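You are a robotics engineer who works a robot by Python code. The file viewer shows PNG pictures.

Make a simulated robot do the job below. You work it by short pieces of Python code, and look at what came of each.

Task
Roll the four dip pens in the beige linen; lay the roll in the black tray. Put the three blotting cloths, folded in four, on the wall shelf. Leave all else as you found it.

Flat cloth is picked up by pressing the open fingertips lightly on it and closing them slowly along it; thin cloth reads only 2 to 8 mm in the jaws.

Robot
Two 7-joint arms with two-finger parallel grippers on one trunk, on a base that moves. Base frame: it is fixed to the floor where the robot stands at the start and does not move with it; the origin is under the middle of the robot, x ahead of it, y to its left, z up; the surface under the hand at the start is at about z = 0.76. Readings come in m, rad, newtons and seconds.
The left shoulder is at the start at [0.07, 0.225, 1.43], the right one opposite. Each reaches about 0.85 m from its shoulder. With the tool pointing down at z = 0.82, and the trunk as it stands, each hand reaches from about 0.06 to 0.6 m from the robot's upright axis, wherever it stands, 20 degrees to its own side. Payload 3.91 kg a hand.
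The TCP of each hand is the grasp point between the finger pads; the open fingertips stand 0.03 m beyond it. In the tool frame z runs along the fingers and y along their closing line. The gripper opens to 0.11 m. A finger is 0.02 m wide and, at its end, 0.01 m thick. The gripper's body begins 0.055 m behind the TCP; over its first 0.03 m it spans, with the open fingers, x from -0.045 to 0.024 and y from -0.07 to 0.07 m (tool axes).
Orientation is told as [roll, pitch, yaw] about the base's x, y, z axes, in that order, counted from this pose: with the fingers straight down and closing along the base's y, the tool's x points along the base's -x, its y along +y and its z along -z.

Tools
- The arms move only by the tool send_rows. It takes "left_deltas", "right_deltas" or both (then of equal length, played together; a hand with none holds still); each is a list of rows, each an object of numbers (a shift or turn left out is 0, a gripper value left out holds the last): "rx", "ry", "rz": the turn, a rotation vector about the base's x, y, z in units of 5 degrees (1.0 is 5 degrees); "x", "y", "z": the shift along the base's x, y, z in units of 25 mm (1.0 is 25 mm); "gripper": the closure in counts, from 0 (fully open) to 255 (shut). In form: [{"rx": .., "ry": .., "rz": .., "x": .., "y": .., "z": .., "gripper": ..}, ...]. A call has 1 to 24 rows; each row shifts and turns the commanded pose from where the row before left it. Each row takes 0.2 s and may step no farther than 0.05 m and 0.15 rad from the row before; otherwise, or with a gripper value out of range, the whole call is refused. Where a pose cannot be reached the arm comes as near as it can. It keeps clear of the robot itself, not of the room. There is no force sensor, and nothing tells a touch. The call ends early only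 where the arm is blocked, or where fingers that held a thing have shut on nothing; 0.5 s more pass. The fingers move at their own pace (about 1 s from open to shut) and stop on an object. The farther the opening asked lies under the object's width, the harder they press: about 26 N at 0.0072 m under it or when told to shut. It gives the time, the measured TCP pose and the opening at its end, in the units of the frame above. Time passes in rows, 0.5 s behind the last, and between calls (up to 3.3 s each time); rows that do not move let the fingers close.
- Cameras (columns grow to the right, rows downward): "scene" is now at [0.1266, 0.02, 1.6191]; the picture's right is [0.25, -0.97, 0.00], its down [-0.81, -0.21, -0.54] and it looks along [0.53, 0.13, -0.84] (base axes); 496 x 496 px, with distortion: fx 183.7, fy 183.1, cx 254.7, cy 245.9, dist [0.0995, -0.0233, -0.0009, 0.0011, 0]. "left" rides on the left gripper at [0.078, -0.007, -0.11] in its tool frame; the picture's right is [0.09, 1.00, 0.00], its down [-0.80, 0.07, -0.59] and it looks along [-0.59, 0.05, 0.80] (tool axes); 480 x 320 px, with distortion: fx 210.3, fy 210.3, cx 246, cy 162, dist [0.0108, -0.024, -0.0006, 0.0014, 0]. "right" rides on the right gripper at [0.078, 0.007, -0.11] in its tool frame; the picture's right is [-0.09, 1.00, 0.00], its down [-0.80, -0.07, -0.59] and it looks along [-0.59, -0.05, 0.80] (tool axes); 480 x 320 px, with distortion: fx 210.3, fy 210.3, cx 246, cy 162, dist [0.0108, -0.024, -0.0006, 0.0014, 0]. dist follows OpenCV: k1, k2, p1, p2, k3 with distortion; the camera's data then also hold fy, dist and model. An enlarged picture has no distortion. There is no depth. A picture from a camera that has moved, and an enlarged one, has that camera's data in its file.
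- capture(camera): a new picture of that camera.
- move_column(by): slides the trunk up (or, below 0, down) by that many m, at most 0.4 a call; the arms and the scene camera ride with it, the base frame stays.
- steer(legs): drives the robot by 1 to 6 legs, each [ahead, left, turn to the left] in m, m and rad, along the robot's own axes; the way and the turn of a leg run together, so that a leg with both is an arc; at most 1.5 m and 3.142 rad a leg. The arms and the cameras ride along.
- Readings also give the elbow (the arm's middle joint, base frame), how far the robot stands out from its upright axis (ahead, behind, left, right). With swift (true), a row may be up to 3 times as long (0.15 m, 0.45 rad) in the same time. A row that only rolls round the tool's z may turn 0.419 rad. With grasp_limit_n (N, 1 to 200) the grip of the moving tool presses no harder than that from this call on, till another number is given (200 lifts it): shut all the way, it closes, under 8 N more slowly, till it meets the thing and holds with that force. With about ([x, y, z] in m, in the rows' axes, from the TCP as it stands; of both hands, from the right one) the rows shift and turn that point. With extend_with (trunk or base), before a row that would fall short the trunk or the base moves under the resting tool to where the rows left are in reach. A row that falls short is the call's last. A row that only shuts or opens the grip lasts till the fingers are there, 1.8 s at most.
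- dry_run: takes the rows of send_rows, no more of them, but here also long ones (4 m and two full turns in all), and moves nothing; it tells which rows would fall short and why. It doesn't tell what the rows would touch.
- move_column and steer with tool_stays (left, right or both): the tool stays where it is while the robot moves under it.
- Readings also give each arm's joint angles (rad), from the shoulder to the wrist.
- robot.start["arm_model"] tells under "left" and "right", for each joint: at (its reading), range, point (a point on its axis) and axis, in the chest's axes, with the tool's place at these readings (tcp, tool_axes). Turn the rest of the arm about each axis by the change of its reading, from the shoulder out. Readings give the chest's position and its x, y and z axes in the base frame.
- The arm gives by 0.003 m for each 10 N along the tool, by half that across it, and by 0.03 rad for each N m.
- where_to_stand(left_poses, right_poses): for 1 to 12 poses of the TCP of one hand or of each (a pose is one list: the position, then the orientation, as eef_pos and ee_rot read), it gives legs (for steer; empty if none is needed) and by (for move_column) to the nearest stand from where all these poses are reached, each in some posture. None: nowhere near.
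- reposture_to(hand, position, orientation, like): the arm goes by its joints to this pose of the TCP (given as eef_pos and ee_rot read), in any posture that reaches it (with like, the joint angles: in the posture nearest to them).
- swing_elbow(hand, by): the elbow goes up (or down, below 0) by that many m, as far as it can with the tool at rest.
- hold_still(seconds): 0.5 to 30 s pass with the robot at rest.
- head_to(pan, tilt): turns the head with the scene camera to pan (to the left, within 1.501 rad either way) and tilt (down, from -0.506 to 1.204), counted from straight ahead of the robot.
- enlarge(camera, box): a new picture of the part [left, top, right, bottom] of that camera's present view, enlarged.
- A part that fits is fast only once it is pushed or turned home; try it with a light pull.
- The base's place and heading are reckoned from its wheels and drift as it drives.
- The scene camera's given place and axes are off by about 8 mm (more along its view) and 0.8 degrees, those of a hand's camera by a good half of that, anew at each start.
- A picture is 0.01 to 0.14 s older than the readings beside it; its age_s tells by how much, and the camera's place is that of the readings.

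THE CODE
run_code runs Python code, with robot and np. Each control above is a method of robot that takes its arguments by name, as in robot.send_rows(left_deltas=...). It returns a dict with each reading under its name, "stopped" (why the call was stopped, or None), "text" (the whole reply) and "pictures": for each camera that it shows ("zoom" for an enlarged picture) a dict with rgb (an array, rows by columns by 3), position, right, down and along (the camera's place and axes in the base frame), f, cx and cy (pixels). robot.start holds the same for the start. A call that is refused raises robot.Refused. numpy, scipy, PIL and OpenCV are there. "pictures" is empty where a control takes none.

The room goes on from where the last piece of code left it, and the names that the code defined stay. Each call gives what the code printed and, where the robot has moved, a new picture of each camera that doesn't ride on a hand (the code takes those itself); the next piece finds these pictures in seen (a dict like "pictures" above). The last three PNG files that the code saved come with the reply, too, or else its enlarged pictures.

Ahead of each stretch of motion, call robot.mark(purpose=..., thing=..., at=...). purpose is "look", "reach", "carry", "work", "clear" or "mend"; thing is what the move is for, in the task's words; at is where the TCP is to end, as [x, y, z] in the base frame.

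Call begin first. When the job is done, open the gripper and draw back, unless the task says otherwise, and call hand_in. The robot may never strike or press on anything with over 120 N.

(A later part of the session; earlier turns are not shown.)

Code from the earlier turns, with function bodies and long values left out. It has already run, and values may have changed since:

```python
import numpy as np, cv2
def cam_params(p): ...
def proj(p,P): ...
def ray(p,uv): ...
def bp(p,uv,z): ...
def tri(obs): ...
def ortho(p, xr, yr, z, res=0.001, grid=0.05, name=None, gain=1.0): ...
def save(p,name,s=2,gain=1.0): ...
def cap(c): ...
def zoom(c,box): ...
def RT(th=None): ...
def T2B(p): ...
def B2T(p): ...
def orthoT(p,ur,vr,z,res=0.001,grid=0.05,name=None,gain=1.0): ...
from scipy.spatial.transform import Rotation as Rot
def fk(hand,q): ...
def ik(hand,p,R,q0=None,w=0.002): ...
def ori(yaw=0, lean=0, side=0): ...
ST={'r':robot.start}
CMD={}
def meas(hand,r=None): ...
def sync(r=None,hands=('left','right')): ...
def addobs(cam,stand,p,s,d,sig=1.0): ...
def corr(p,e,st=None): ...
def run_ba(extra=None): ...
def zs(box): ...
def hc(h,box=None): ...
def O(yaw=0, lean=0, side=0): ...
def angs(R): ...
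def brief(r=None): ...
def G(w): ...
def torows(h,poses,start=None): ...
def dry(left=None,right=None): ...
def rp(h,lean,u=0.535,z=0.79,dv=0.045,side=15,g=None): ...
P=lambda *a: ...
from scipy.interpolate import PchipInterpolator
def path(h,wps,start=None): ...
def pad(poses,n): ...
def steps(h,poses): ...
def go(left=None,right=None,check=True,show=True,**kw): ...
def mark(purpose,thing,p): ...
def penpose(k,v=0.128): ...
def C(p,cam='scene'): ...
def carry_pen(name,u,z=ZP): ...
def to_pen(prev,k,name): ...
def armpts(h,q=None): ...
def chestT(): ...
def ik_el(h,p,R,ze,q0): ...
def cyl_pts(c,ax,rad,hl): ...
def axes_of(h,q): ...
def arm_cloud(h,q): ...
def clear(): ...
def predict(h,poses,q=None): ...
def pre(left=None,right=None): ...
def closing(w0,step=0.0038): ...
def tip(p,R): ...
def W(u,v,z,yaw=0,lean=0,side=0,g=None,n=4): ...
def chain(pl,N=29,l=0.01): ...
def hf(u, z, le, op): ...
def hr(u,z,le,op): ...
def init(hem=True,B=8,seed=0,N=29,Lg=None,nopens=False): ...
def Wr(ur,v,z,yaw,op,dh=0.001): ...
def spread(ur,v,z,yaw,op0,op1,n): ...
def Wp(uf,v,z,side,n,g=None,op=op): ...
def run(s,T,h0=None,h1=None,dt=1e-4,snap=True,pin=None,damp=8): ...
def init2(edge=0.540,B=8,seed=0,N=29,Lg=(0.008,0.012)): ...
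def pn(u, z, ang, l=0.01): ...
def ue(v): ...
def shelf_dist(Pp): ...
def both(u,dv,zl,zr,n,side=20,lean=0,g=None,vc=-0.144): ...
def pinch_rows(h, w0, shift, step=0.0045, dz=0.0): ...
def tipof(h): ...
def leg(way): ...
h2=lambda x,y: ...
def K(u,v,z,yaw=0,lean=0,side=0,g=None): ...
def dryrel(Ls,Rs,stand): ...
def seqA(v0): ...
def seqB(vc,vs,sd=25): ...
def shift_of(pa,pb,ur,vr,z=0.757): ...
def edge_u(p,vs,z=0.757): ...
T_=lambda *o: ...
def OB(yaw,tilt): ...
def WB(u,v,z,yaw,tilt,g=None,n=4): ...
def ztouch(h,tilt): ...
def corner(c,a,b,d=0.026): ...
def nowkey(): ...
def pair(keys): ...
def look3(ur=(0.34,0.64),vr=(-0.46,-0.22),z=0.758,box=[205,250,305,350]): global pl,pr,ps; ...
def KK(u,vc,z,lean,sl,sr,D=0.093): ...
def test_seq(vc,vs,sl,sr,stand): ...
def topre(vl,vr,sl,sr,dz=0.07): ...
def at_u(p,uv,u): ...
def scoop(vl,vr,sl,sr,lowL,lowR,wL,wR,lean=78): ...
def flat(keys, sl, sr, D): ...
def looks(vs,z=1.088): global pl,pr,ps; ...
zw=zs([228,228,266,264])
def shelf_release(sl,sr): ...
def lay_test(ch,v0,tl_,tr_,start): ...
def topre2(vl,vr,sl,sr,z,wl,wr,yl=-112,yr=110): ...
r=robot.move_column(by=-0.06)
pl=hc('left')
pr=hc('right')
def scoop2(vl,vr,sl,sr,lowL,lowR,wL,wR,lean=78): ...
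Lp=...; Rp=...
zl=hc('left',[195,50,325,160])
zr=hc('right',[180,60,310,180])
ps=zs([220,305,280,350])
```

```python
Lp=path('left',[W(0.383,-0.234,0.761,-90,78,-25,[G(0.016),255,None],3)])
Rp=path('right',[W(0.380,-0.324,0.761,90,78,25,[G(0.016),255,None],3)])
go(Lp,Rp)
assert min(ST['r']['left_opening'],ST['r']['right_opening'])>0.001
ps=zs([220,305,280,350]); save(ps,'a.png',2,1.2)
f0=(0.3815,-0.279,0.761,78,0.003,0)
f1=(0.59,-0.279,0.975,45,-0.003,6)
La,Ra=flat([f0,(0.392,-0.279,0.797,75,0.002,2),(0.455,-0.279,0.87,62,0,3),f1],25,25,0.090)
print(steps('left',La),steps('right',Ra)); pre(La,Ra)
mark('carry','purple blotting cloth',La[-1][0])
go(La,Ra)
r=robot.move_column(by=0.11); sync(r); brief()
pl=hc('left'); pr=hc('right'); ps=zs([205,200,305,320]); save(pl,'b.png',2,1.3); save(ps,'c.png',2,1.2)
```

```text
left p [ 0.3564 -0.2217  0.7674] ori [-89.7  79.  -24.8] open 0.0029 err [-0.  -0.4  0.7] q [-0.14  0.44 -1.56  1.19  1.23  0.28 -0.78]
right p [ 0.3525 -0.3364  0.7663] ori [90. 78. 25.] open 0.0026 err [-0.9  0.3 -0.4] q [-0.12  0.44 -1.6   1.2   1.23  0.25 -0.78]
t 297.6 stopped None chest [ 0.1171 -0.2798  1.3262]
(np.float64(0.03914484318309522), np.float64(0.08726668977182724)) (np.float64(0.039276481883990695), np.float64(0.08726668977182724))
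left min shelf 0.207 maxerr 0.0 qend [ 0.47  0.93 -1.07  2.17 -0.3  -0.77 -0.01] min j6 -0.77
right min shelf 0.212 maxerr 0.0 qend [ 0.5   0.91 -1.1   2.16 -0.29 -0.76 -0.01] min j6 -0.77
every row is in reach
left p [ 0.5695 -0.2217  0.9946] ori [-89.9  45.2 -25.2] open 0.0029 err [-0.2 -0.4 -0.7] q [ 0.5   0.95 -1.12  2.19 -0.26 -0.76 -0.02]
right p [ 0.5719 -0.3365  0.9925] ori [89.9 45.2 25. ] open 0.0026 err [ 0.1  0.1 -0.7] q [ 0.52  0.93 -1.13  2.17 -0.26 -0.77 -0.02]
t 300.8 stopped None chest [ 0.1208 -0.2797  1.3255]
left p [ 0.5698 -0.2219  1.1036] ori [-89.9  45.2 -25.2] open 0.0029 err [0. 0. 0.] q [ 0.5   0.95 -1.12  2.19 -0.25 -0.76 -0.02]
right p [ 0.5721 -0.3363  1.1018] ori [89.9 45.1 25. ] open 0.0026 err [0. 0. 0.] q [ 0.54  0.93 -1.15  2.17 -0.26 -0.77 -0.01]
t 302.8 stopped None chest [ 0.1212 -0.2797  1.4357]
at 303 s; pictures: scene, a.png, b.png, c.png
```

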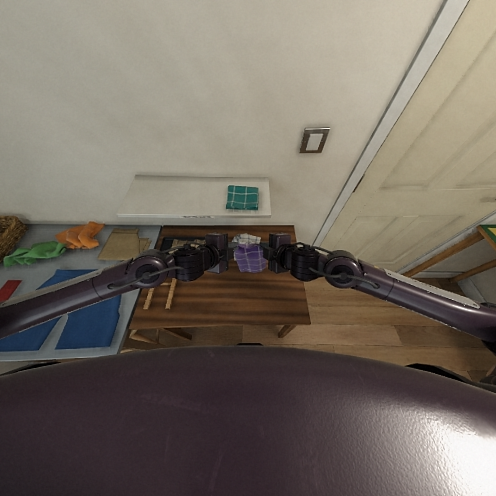

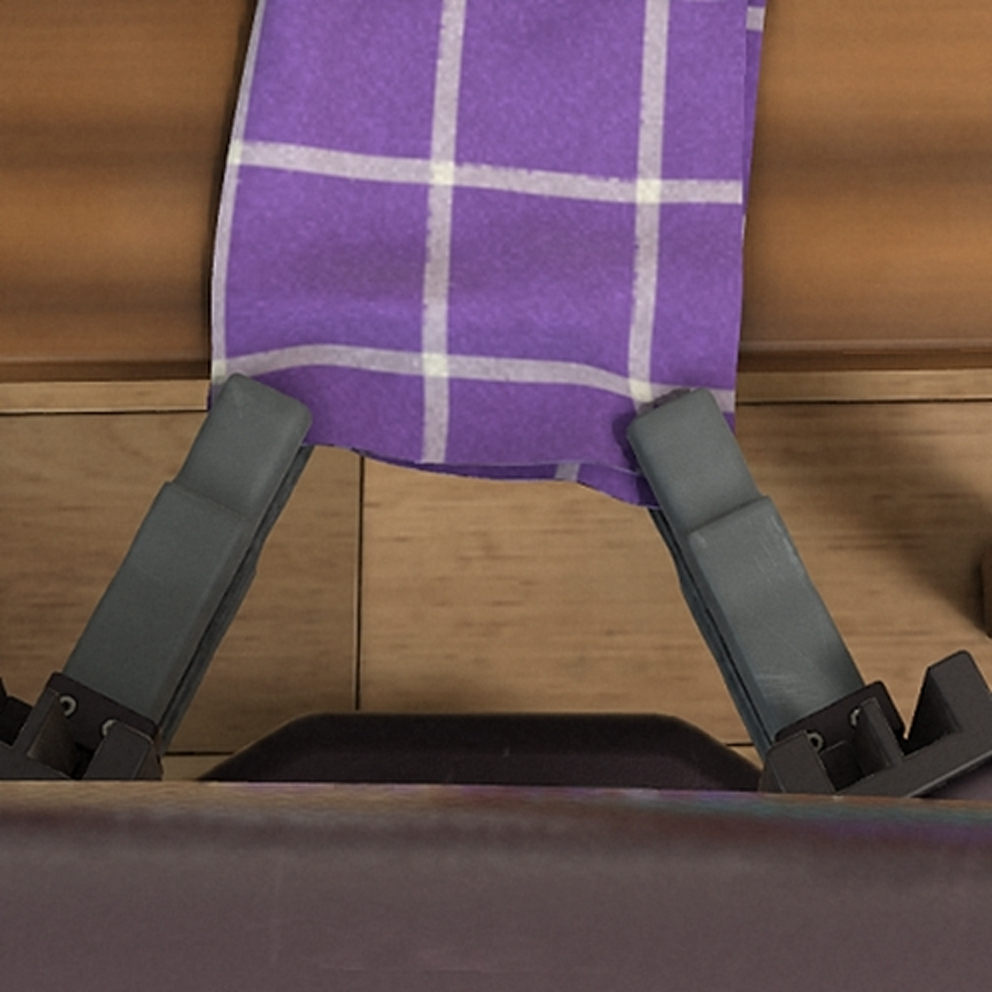

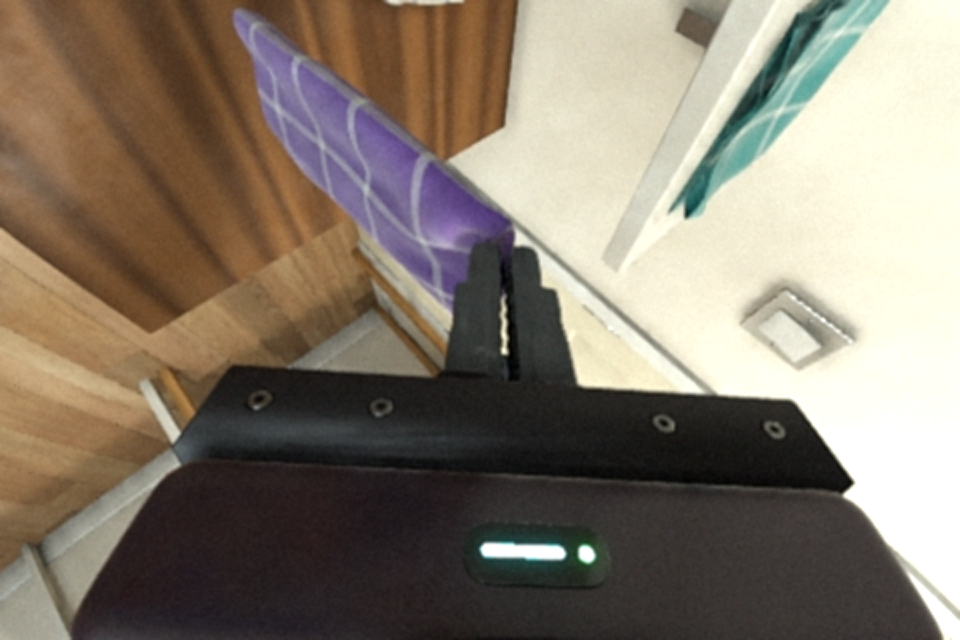

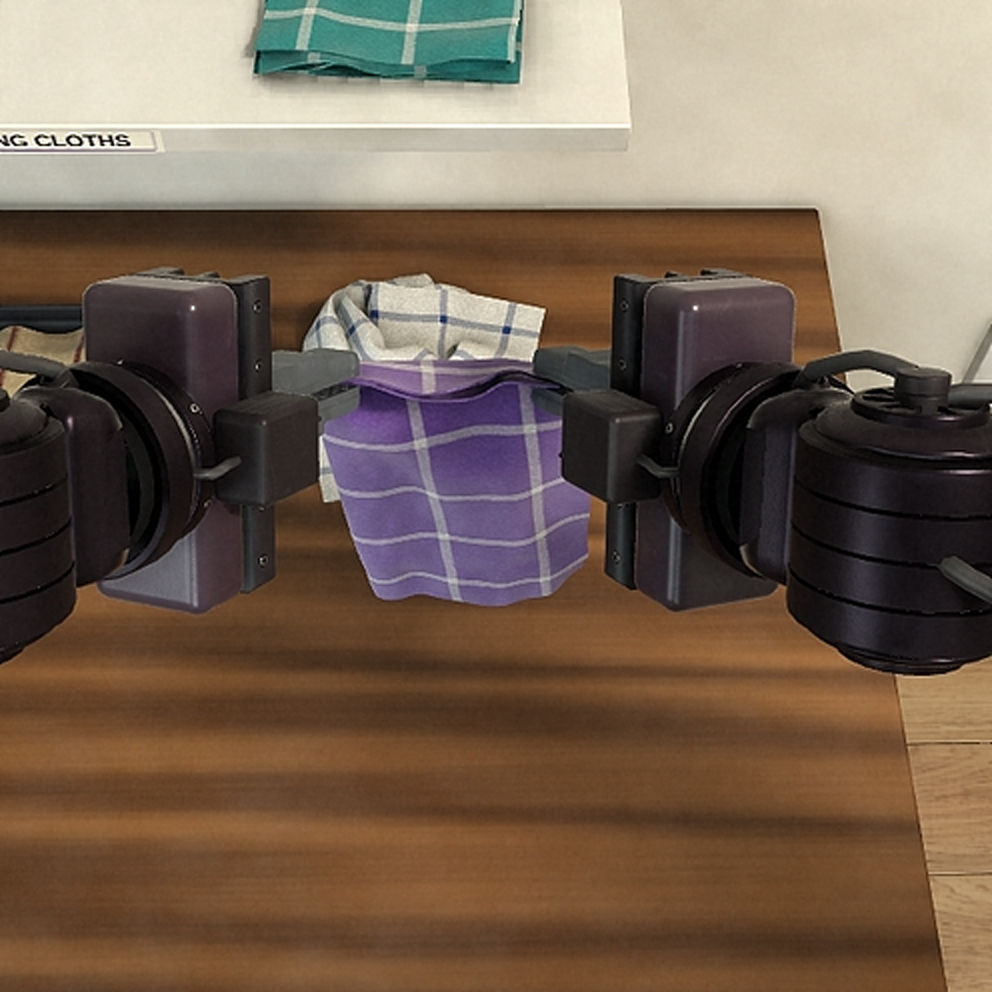

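```python
before=zs([135,150,335,330])
mark('carry','purple blotting cloth',P(0.57,-0.057,1.10))
r=robot.steer(legs=[[0.0,0.165,0.0]]); sync(r); brief(); print(r['robot x, y, heading'])
after=zs([160,150,360,330])
print('teal',shift_of(before,after,(0.73,0.90),(-0.33,-0.17),1.097))
print('white',shift_of(before,after,(0.82,0.89),(-0.35,-0.17),0.77))
a=tipof('left');b=tipof('right'); print(a,b)
f2=((a[0]+b[0])/2,(a[1]+b[1])/2,(a[2]+b[2])/2,45,-0.003,0)
vs=-0.088
f3=(0.888,vs,1.200,45,-0.008,3)
Lb,Rb=flat([f2,(0.655,-0.10,1.245,45,-0.009,5),(0.715,vs,1.286,45,-0.009,3),(0.797,vs,1.284,45,-0.009,4),(0.848,vs,1.253,45,-0.009,3),f3],25,25,0.090)
print(steps('left',Lb),steps('right',Rb)); pre(Lb,Rb)
```

```text
left p [ 0.5695 -0.0544  1.1046] ori [-89.7  45.3 -24.8] open 0.0029 err [0. 0. 0.] q [ 0.5   0.95 -1.12  2.19 -0.25 -0.78 -0.02]
right p [ 0.5726 -0.1689  1.1026] ori [90.  45.1 24.9] open 0.0026 err [0. 0. 0.] q [ 0.54  0.93 -1.15  2.17 -0.26 -0.77 -0.01]
t 305.2 stopped None chest [ 0.1218 -0.1118  1.4357]
[0.1437, -0.0778, 0.264]
teal (0.0, 0.001, 0.934)
white (0.015, -0.011, 0.113)
[ 0.5889 -0.067   1.0855] [ 0.5918 -0.1562  1.0834]
(np.float64(0.046181013966682255), np.float64(0.0063205344006884365)) (np.float64(0.04541920854697569), np.float64(0.0021805397557442987))
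left min shelf 0.194 maxerr 0.0 qend [ 1.18  0.45 -0.98  1.12 -0.84 -0.34  0.03] min j6 -0.78
right min shelf 0.188 maxerr 0.0 qend [ 1.21  0.32 -1.04  1.02 -0.78 -0.36  0.03] min j6 -0.79
every row is in reach
at 305 s; pictures: scene, 669_zoom.png, 671_zoom.png
```

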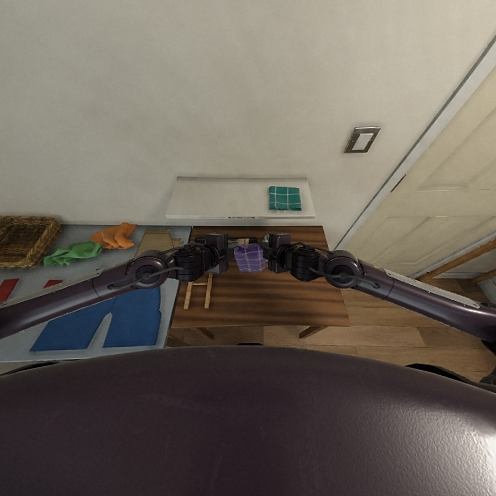

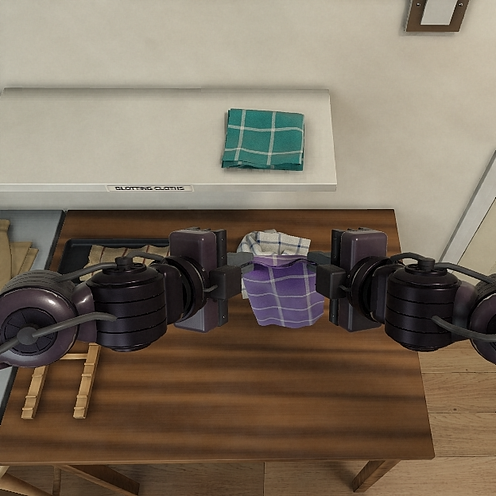

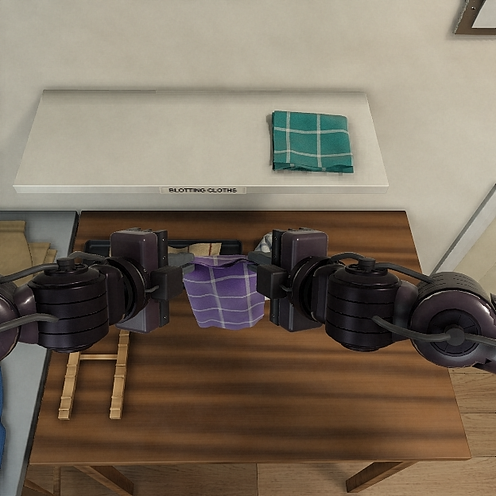

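```python
mark('carry','purple blotting cloth',Lb[-1][0])
go(Lb,Rb)
looks(vs)
```

```text
left p [ 0.8662 -0.0323  1.2217] ori [-89.8  45.2 -24.9] open 0.0029 err [ 0.2 -2.  -0.4] q [ 1.14  0.44 -0.91  1.14 -0.85 -0.38 -0.  ]
right p [ 0.8724 -0.147   1.2166] ori [90.  45.2 24.9] open 0.0026 err [ 0.8 -1.4  0.2] q [ 1.18  0.32 -0.99  1.04 -0.79 -0.4   0.01]
t 309.9 stopped None chest [ 0.1254 -0.1135  1.4351]
at 310 s; pictures: scene, a.png, b.png, c.png
```

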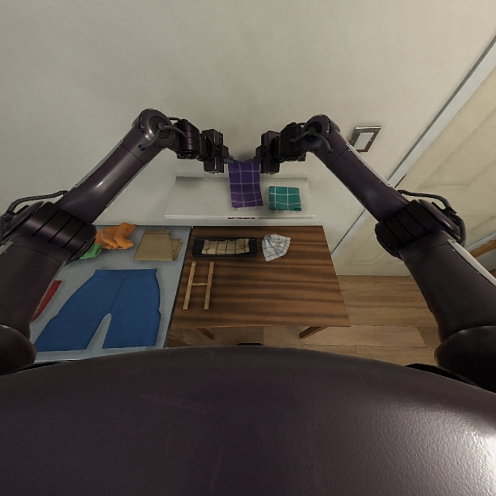

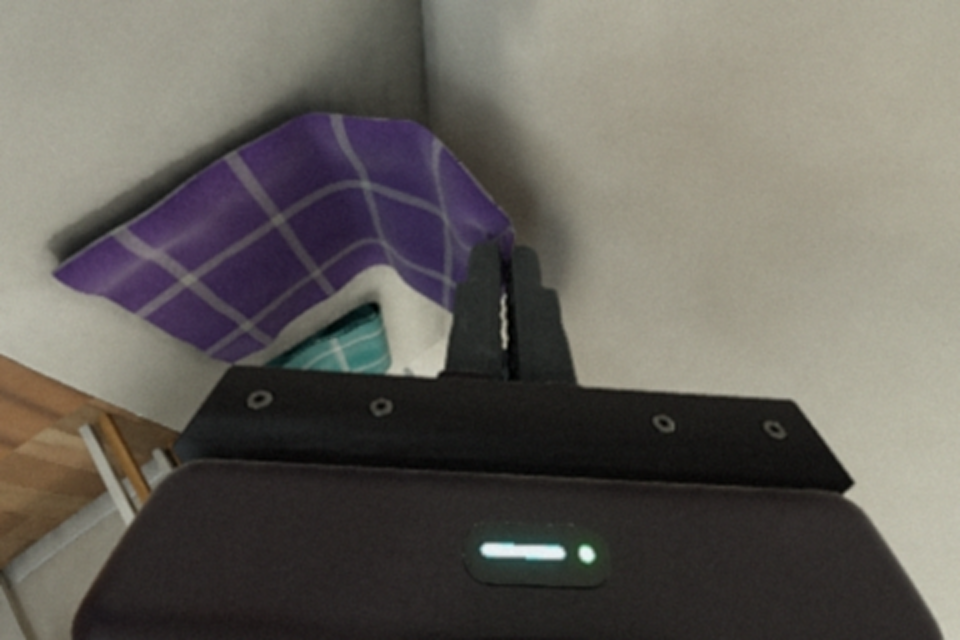

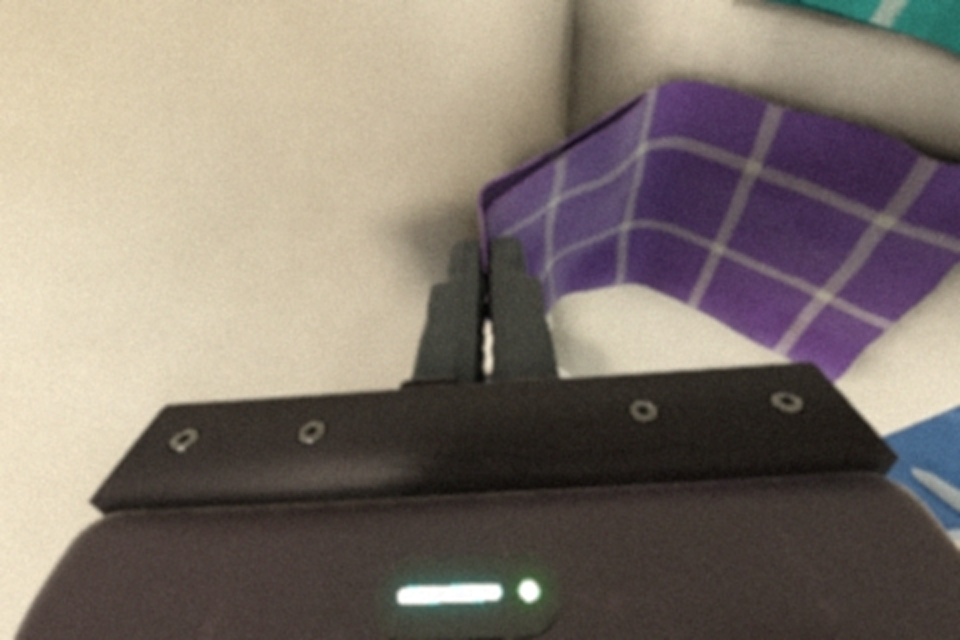

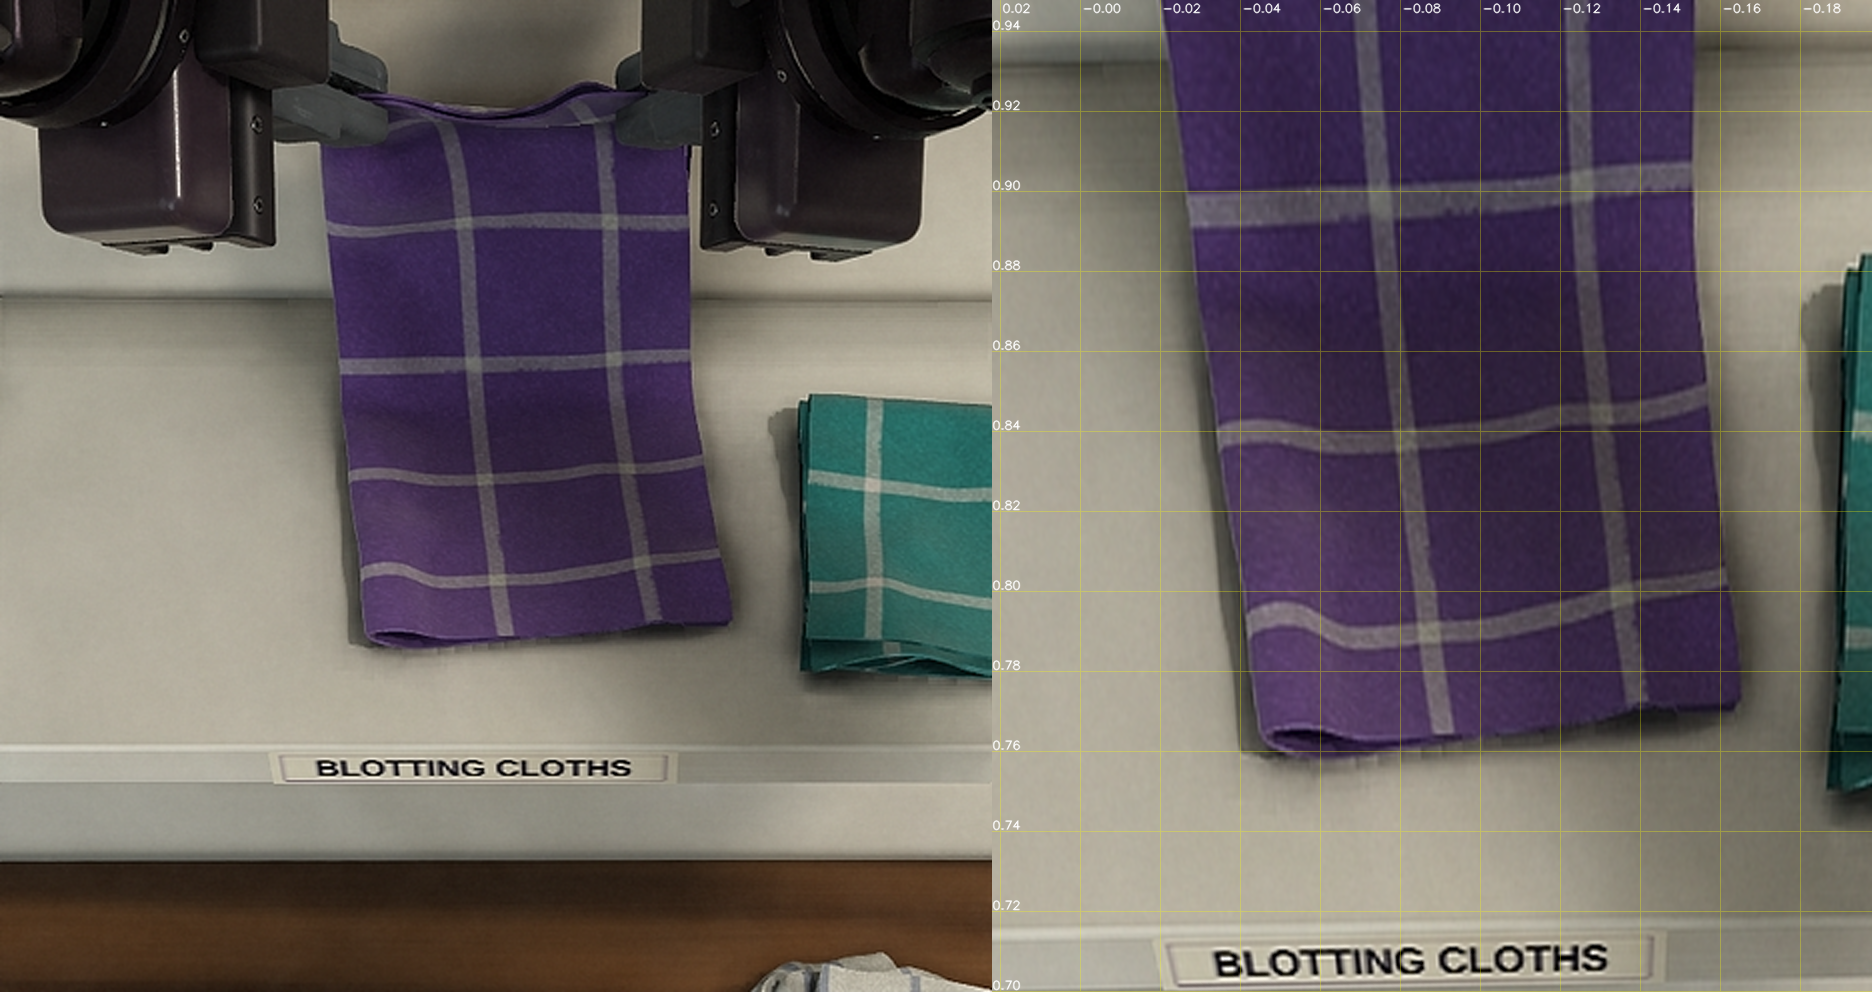

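```python
def flat2(keys,sl,sr,D):
    # keys: (u,vc,z,lean,du,rot,n)
    ts=np.r_[0,np.cumsum([k[-1] for k in keys[1:]])]; A_=np.array([k[:-1] for k in keys],float)
    f=PchipInterpolator(np.r_[-1,ts,ts[-1]+1],np.r_[A_[:1],A_,A_[-1:]])
    Ls=[];Rs=[]
    for t in range(1,ts[-1]+1):
        u,vc,z,l,du,ro=f(t); ax=np.array([np.sin(np.radians(l)),0,-np.cos(np.radians(l))])*du/2; Z=Rot.from_euler('z',ro,degrees=True).as_matrix()
        for out,sg,yw,sd in ((Ls,1,-90,-sl),(Rs,-1,90,sr)):
            R=Z@O(yw,l,sd); p=P(u,vc,z)+Z@(sg*(P(0,D/2,0)+ax)); out.append((tip(p,R),R,None))
    return Ls,Rs
g3=f3[:-1]+(0,0)
Lb,Rb=flat2([g3,(0.857,-0.093,1.190,45,-0.008,2,2),(0.813,-0.099,1.158,48,-0.008,5,3),(0.783,-0.102,1.114,50,-0.008,6.5,3)],25,25,0.090)
print(steps('left',Lb),steps('right',Rb)); pre(Lb,Rb)
mark('work','purple blotting cloth',Lb[-1][0])
go(Lb,Rb)
looks(-0.11)
```

```text
(np.float64(0.022666550183773334), np.float64(0.028985250845165362)) (np.float64(0.02193044359956535), np.float64(0.028985250845165483))
left min shelf 0.136 maxerr 0.0 qend [ 0.79  0.67 -1.04  1.69 -0.43 -0.66  0.03] min j6 -0.66
right min shelf 0.109 maxerr 0.0 qend [ 0.86  0.6  -1.05  1.51 -0.54 -0.39 -0.1 ] min j6 -0.41
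every row is in reach
left p [ 0.7525 -0.0487  1.1339] ori [-85.6  51.7 -19.9] open 0.0029 err [-0.2 -1.3 -0.1] q [ 0.8   0.67 -1.06  1.68 -0.42 -0.65  0.04]
right p [ 0.7716 -0.163   1.1295] ori [94.7 47.9 29.7] open 0.0026 err [-0.2 -1.7  0.6] q [ 0.86  0.6  -1.04  1.51 -0.54 -0.4  -0.1 ]
t 312.5 stopped None chest [ 0.1238 -0.1138  1.4355]
at 312 s; pictures: scene, a.png, b.png, c.png
```

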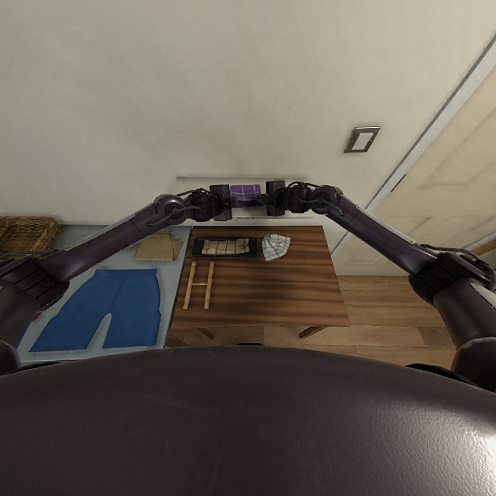

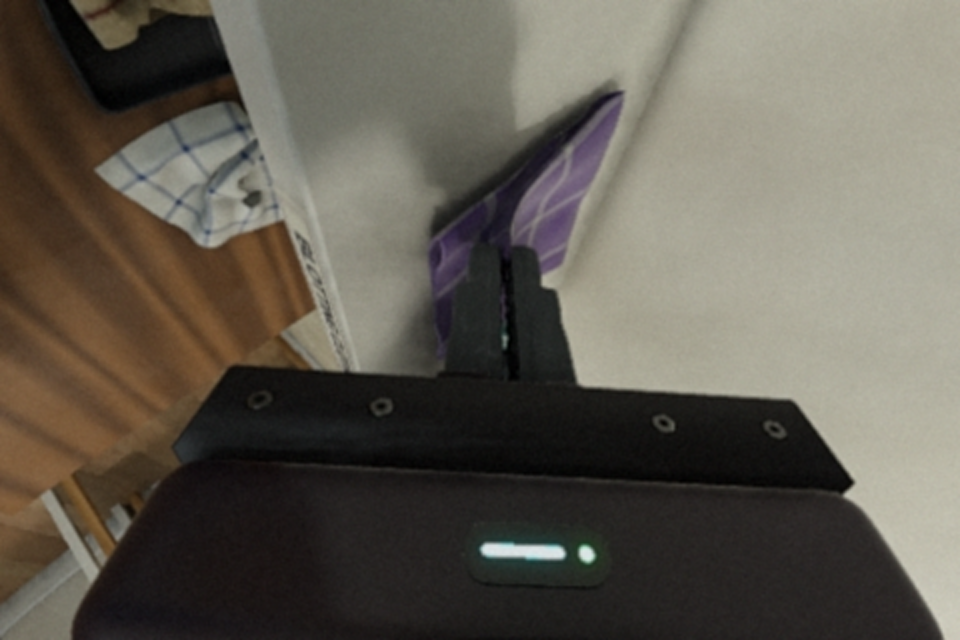

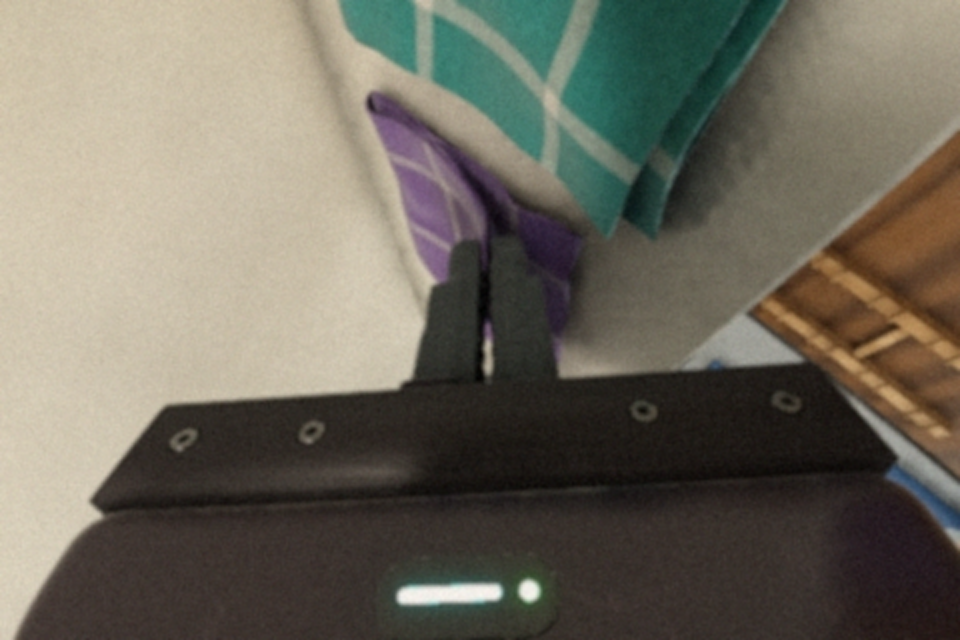

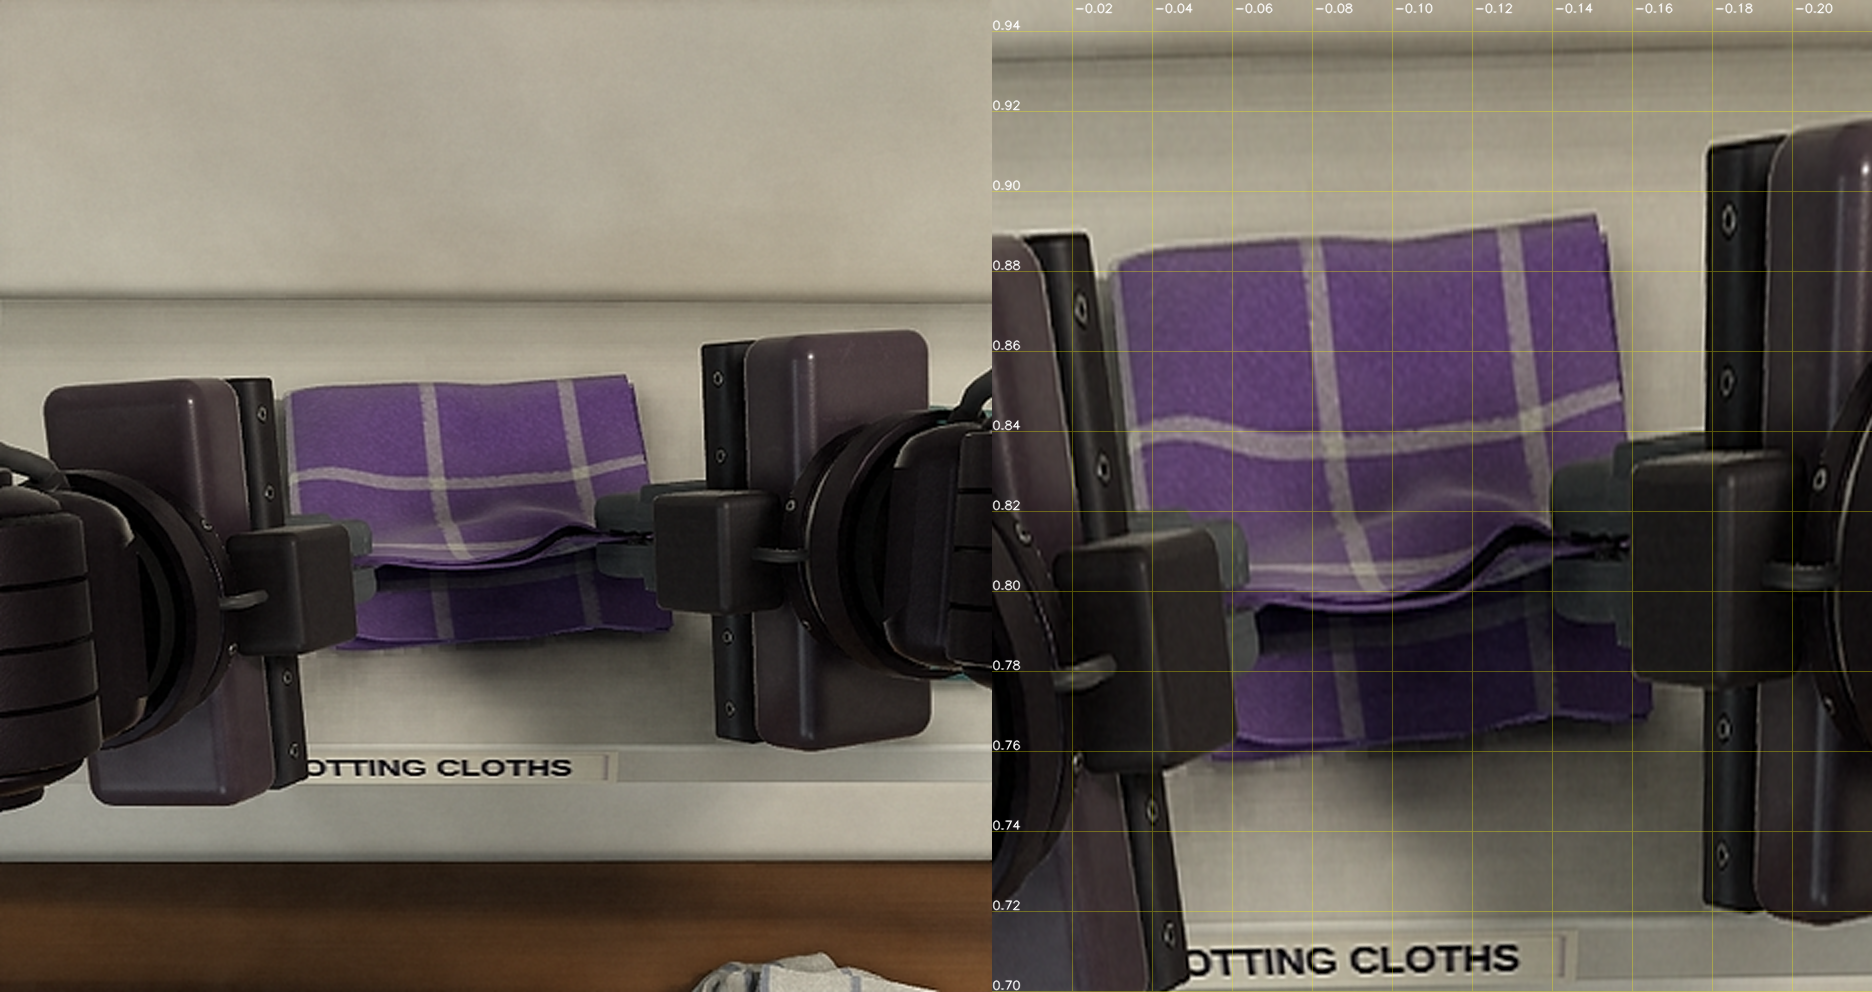

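```python
print(bp(zw,[h2(470,690),h2(520,770),h2(400,815),h2(292,847),h2(165,877)],0.758).round(4))
def shelf_release2(outL=0.015,outR=0.007):
    (pL,RL,_),(pR,RR,_)=CMD['left'],CMD['right']
    Lw=[(None,None,G(0.014),2),(pL+[-0.026,outL,0.005],None,None,3),(pL+[-0.068,outL*2.5,0.020],None,None,3)]
    Rw=[(None,None,G(0.014),2),(pR+[-0.028,-outR,0.008],None,None,3),(pR+[-0.076,-outR*2.5,0.026],None,None,3)]
    return Lw,Rw
Lw,Rw=shelf_release2()
Lp=path('left',Lw+[W(0.63,0.0,1.09,-112,30,-16,G(0.034),5),W(0.53,-0.02,0.92,-160,8,-6,None,10)])
Rp=path('right',Rw+[W(0.64,-0.21,1.09,62,42,14,255,5),W(0.665,-0.245,0.87,10,38,0,None,8),W(0.712,-0.248,0.81,0,38,0,None,2)])
print(steps('left',Lp),steps('right',Rp),len(Lp),len(Rp)); pre(Lp,Rp)
mark('clear','purple blotting cloth',Lp[8][0])
go(Lp[:9],Rp[:9])
looks(-0.11)
```

```text
[[ 0.7457 -0.2576  0.758 ]
 [ 0.7271 -0.2683  0.758 ]
 [ 0.7164 -0.2443  0.758 ]
 [ 0.7089 -0.2229  0.758 ]
 [ 0.7019 -0.1978  0.758 ]]
(np.float64(0.025429516346095145), np.float64(0.13099480098406024)) (np.float64(0.04497342637205762), np.float64(0.17704905675950788)) 23 23
left min shelf 0.135 maxerr 0.0 qend [ 0.81  0.66 -1.38  1.72 -1.12 -0.66 -0.42] min j6 -0.69
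right min shelf 0.103 maxerr 0.0 qend [ 0.44  0.32 -1.05  1.    0.05 -0.61  1.05] min j6 -0.99
every row is in reach
left p [ 0.6703 -0.0062  1.1518] ori [-87.5  50.  -19.7] open 0.0338 err [-0.1 -1.4  0.2] q [ 0.69  0.94 -1.    2.03 -0.49 -0.7   0.15]
right p [ 0.6778 -0.1862  1.1529] ori [92.3 47.5 28.7] open 0.0 err [-0.3 -1.2  0.5] q [ 0.73  0.85 -1.    1.93 -0.55 -0.52  0.08]
t 315.5 stopped None chest [ 0.1231 -0.1137  1.4356]
at 316 s; pictures: scene, a.png, b.png, c.png
```

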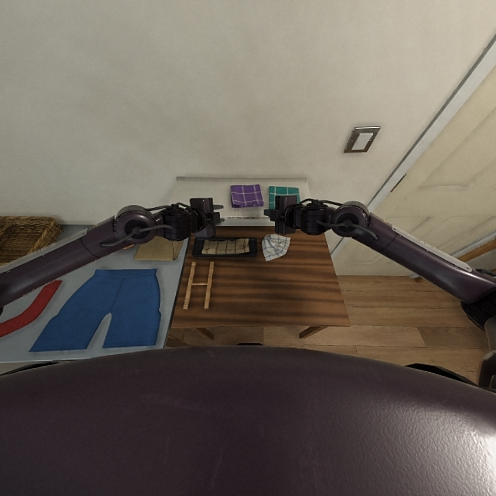

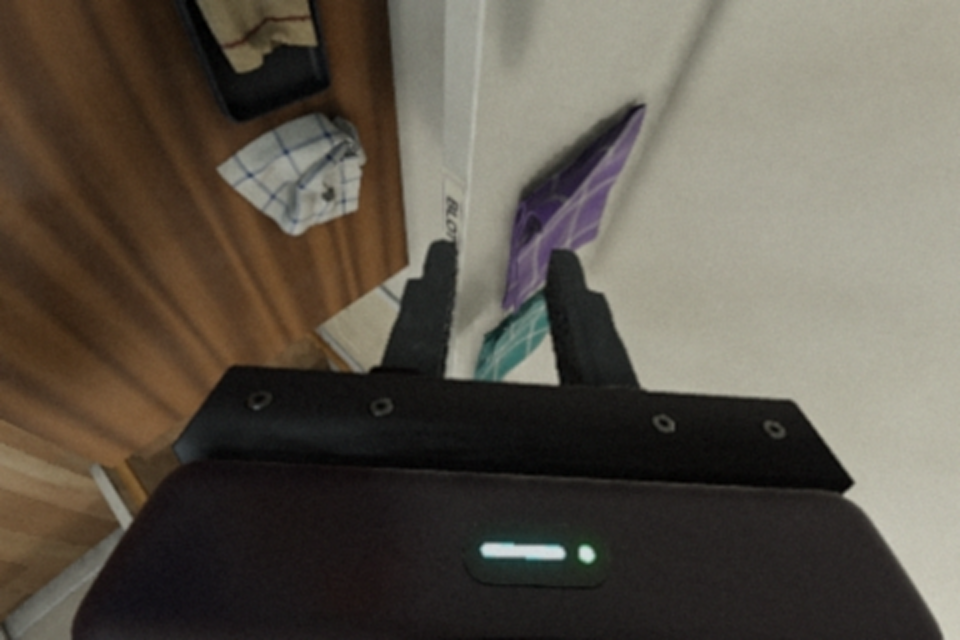

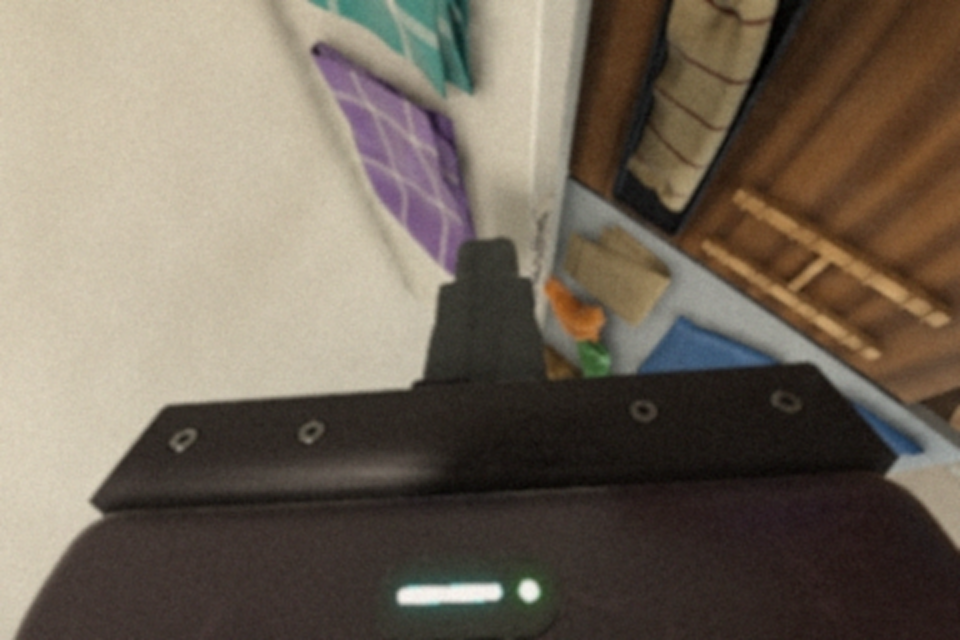

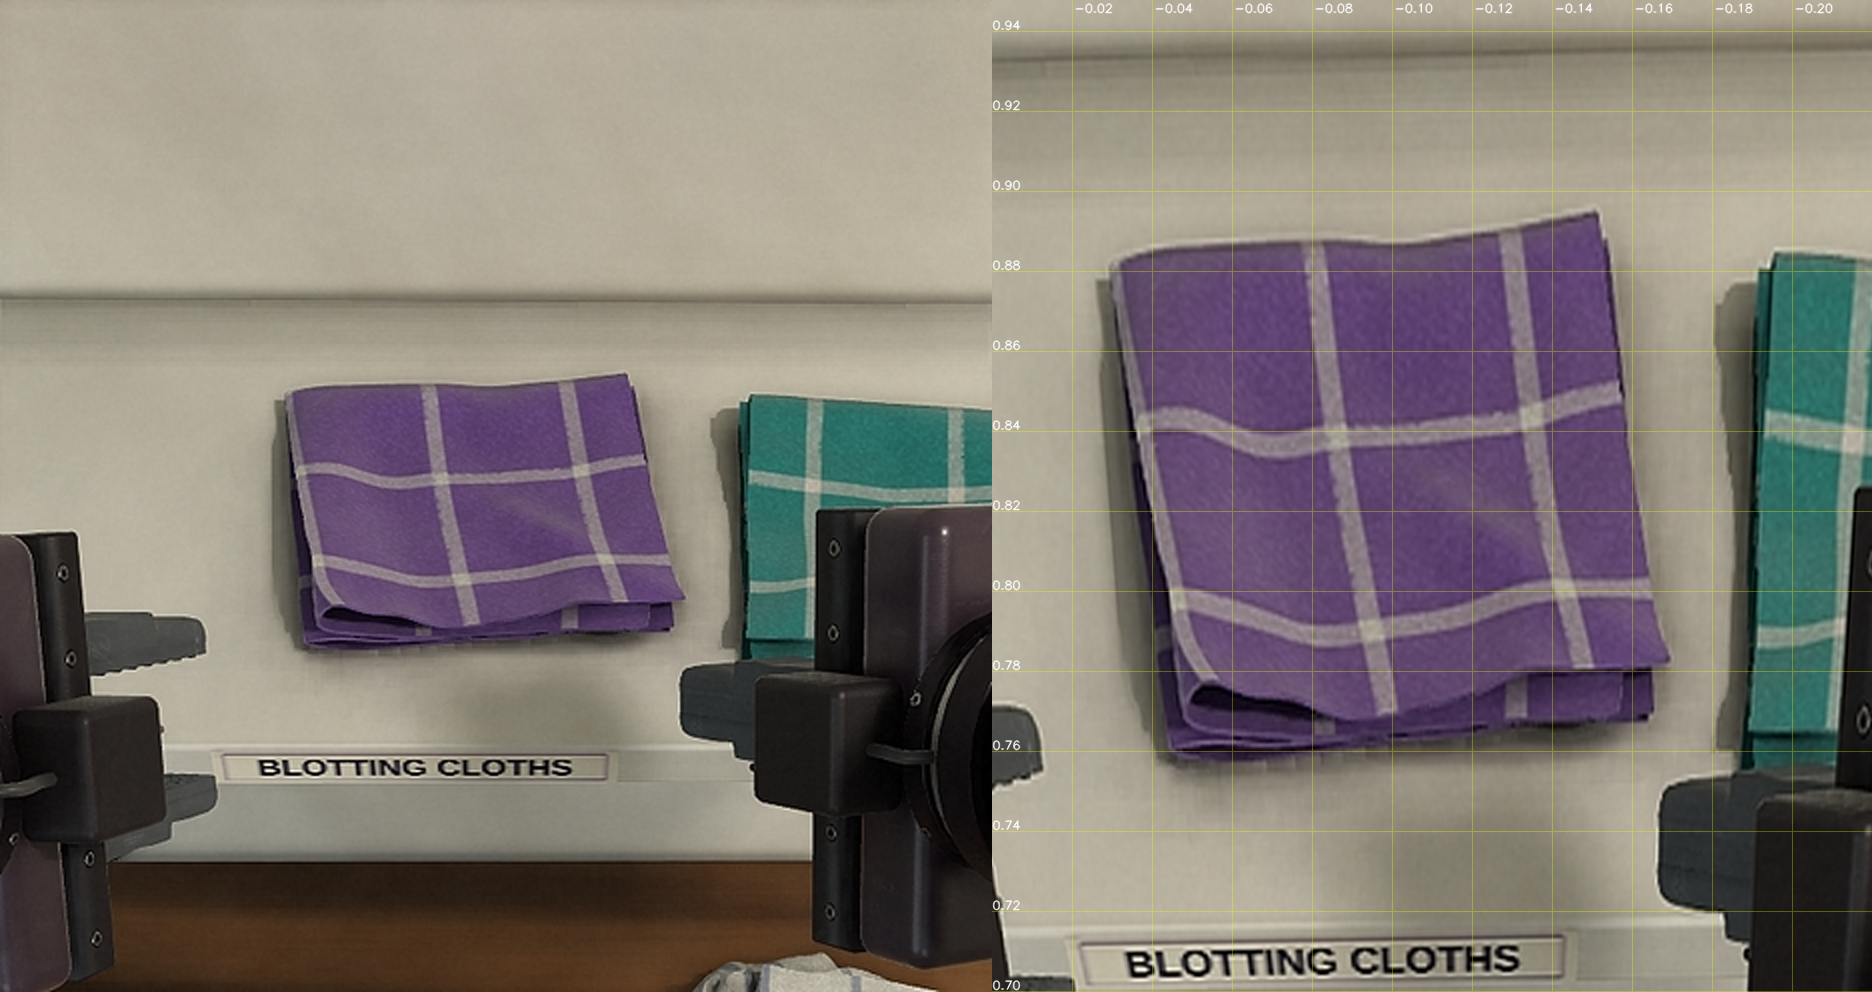

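```python
Lp=path('left',[W(0.63,0.0,1.09,-112,30,-16,None,5),W(0.53,-0.02,0.92,-160,8,-6,None,11)])
Rp=path('right',[W(0.635,-0.21,1.09,64,42,16,None,6),W(0.665,-0.245,0.87,10,38,0,None,8),W(0.728,-0.248,0.79,0,38,0,None,3),W(0.738,-0.248,0.7643,0,38,0,None,3)])
print(steps('left',Lp),steps('right',Rp)); pre(Lp,Rp)
mark('reach','white blotting cloth',Rp[-1][0])
go(Lp,Rp)
Rp=path('right',[W(0.53,-0.243,0.7643,0,38,0,None,8)])
mark('work','white blotting cloth',Rp[-1][0])
go(None,Rp)
pl=hc('left'); pr=hc('right'); ps=zs([230,230,320,320]); save(pl,'a.png',2,1.2); save(pr,'b.png',2,1.1); save(ps,'c.png',2,1.1)
```

```text
(np.float64(0.023286713294525196), np.float64(0.12100095243419187)) (np.float64(0.04042052607867769), np.float64(0.14343488316736))
left min shelf 0.16 maxerr 0.0 qend [ 0.8   0.65 -1.38  1.71 -1.12 -0.66 -0.43] min j6 -0.69
right min shelf 0.102 maxerr 0.0 qend [ 0.56  0.08 -1.06  0.46  0.06 -0.35  1.04] min j6 -0.95
every row is in reach
left p [ 0.525  -0.0174  0.9503] ori [-160.2    8.2   -6.2] open 0.0338 err [-0.9 -0.5  0.8] q [ 0.8   0.65 -1.38  1.72 -1.11 -0.66 -0.44]
right p [ 0.7203 -0.2484  0.7904] ori [ 0.1 38.2 -0.1] open 0.0 err [ 0.7 -0.4  2.5] q [ 0.56  0.07 -1.03  0.47  0.06 -0.35  1.  ]
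t 320.1 stopped None chest [ 0.1214 -0.1132  1.4356]
left p [ 0.5255 -0.0178  0.9502] ori [-160.2    8.1   -6.2] open 0.0338 err [-0.4 -1.   0.7] q [ 0.8   0.65 -1.38  1.71 -1.11 -0.66 -0.44]
right p [ 0.5128 -0.2443  0.7906] ori [ 0.  38.3 -0.1] open 0.0 err [ 1.3 -1.3  2.7] q [ 0.11  0.48 -1.23  1.3   0.47 -0.62  0.96]
t 322.2 stopped None chest [ 0.1214 -0.1137  1.4353]
at 322 s; pictures: scene, a.png, b.png, c.png
```

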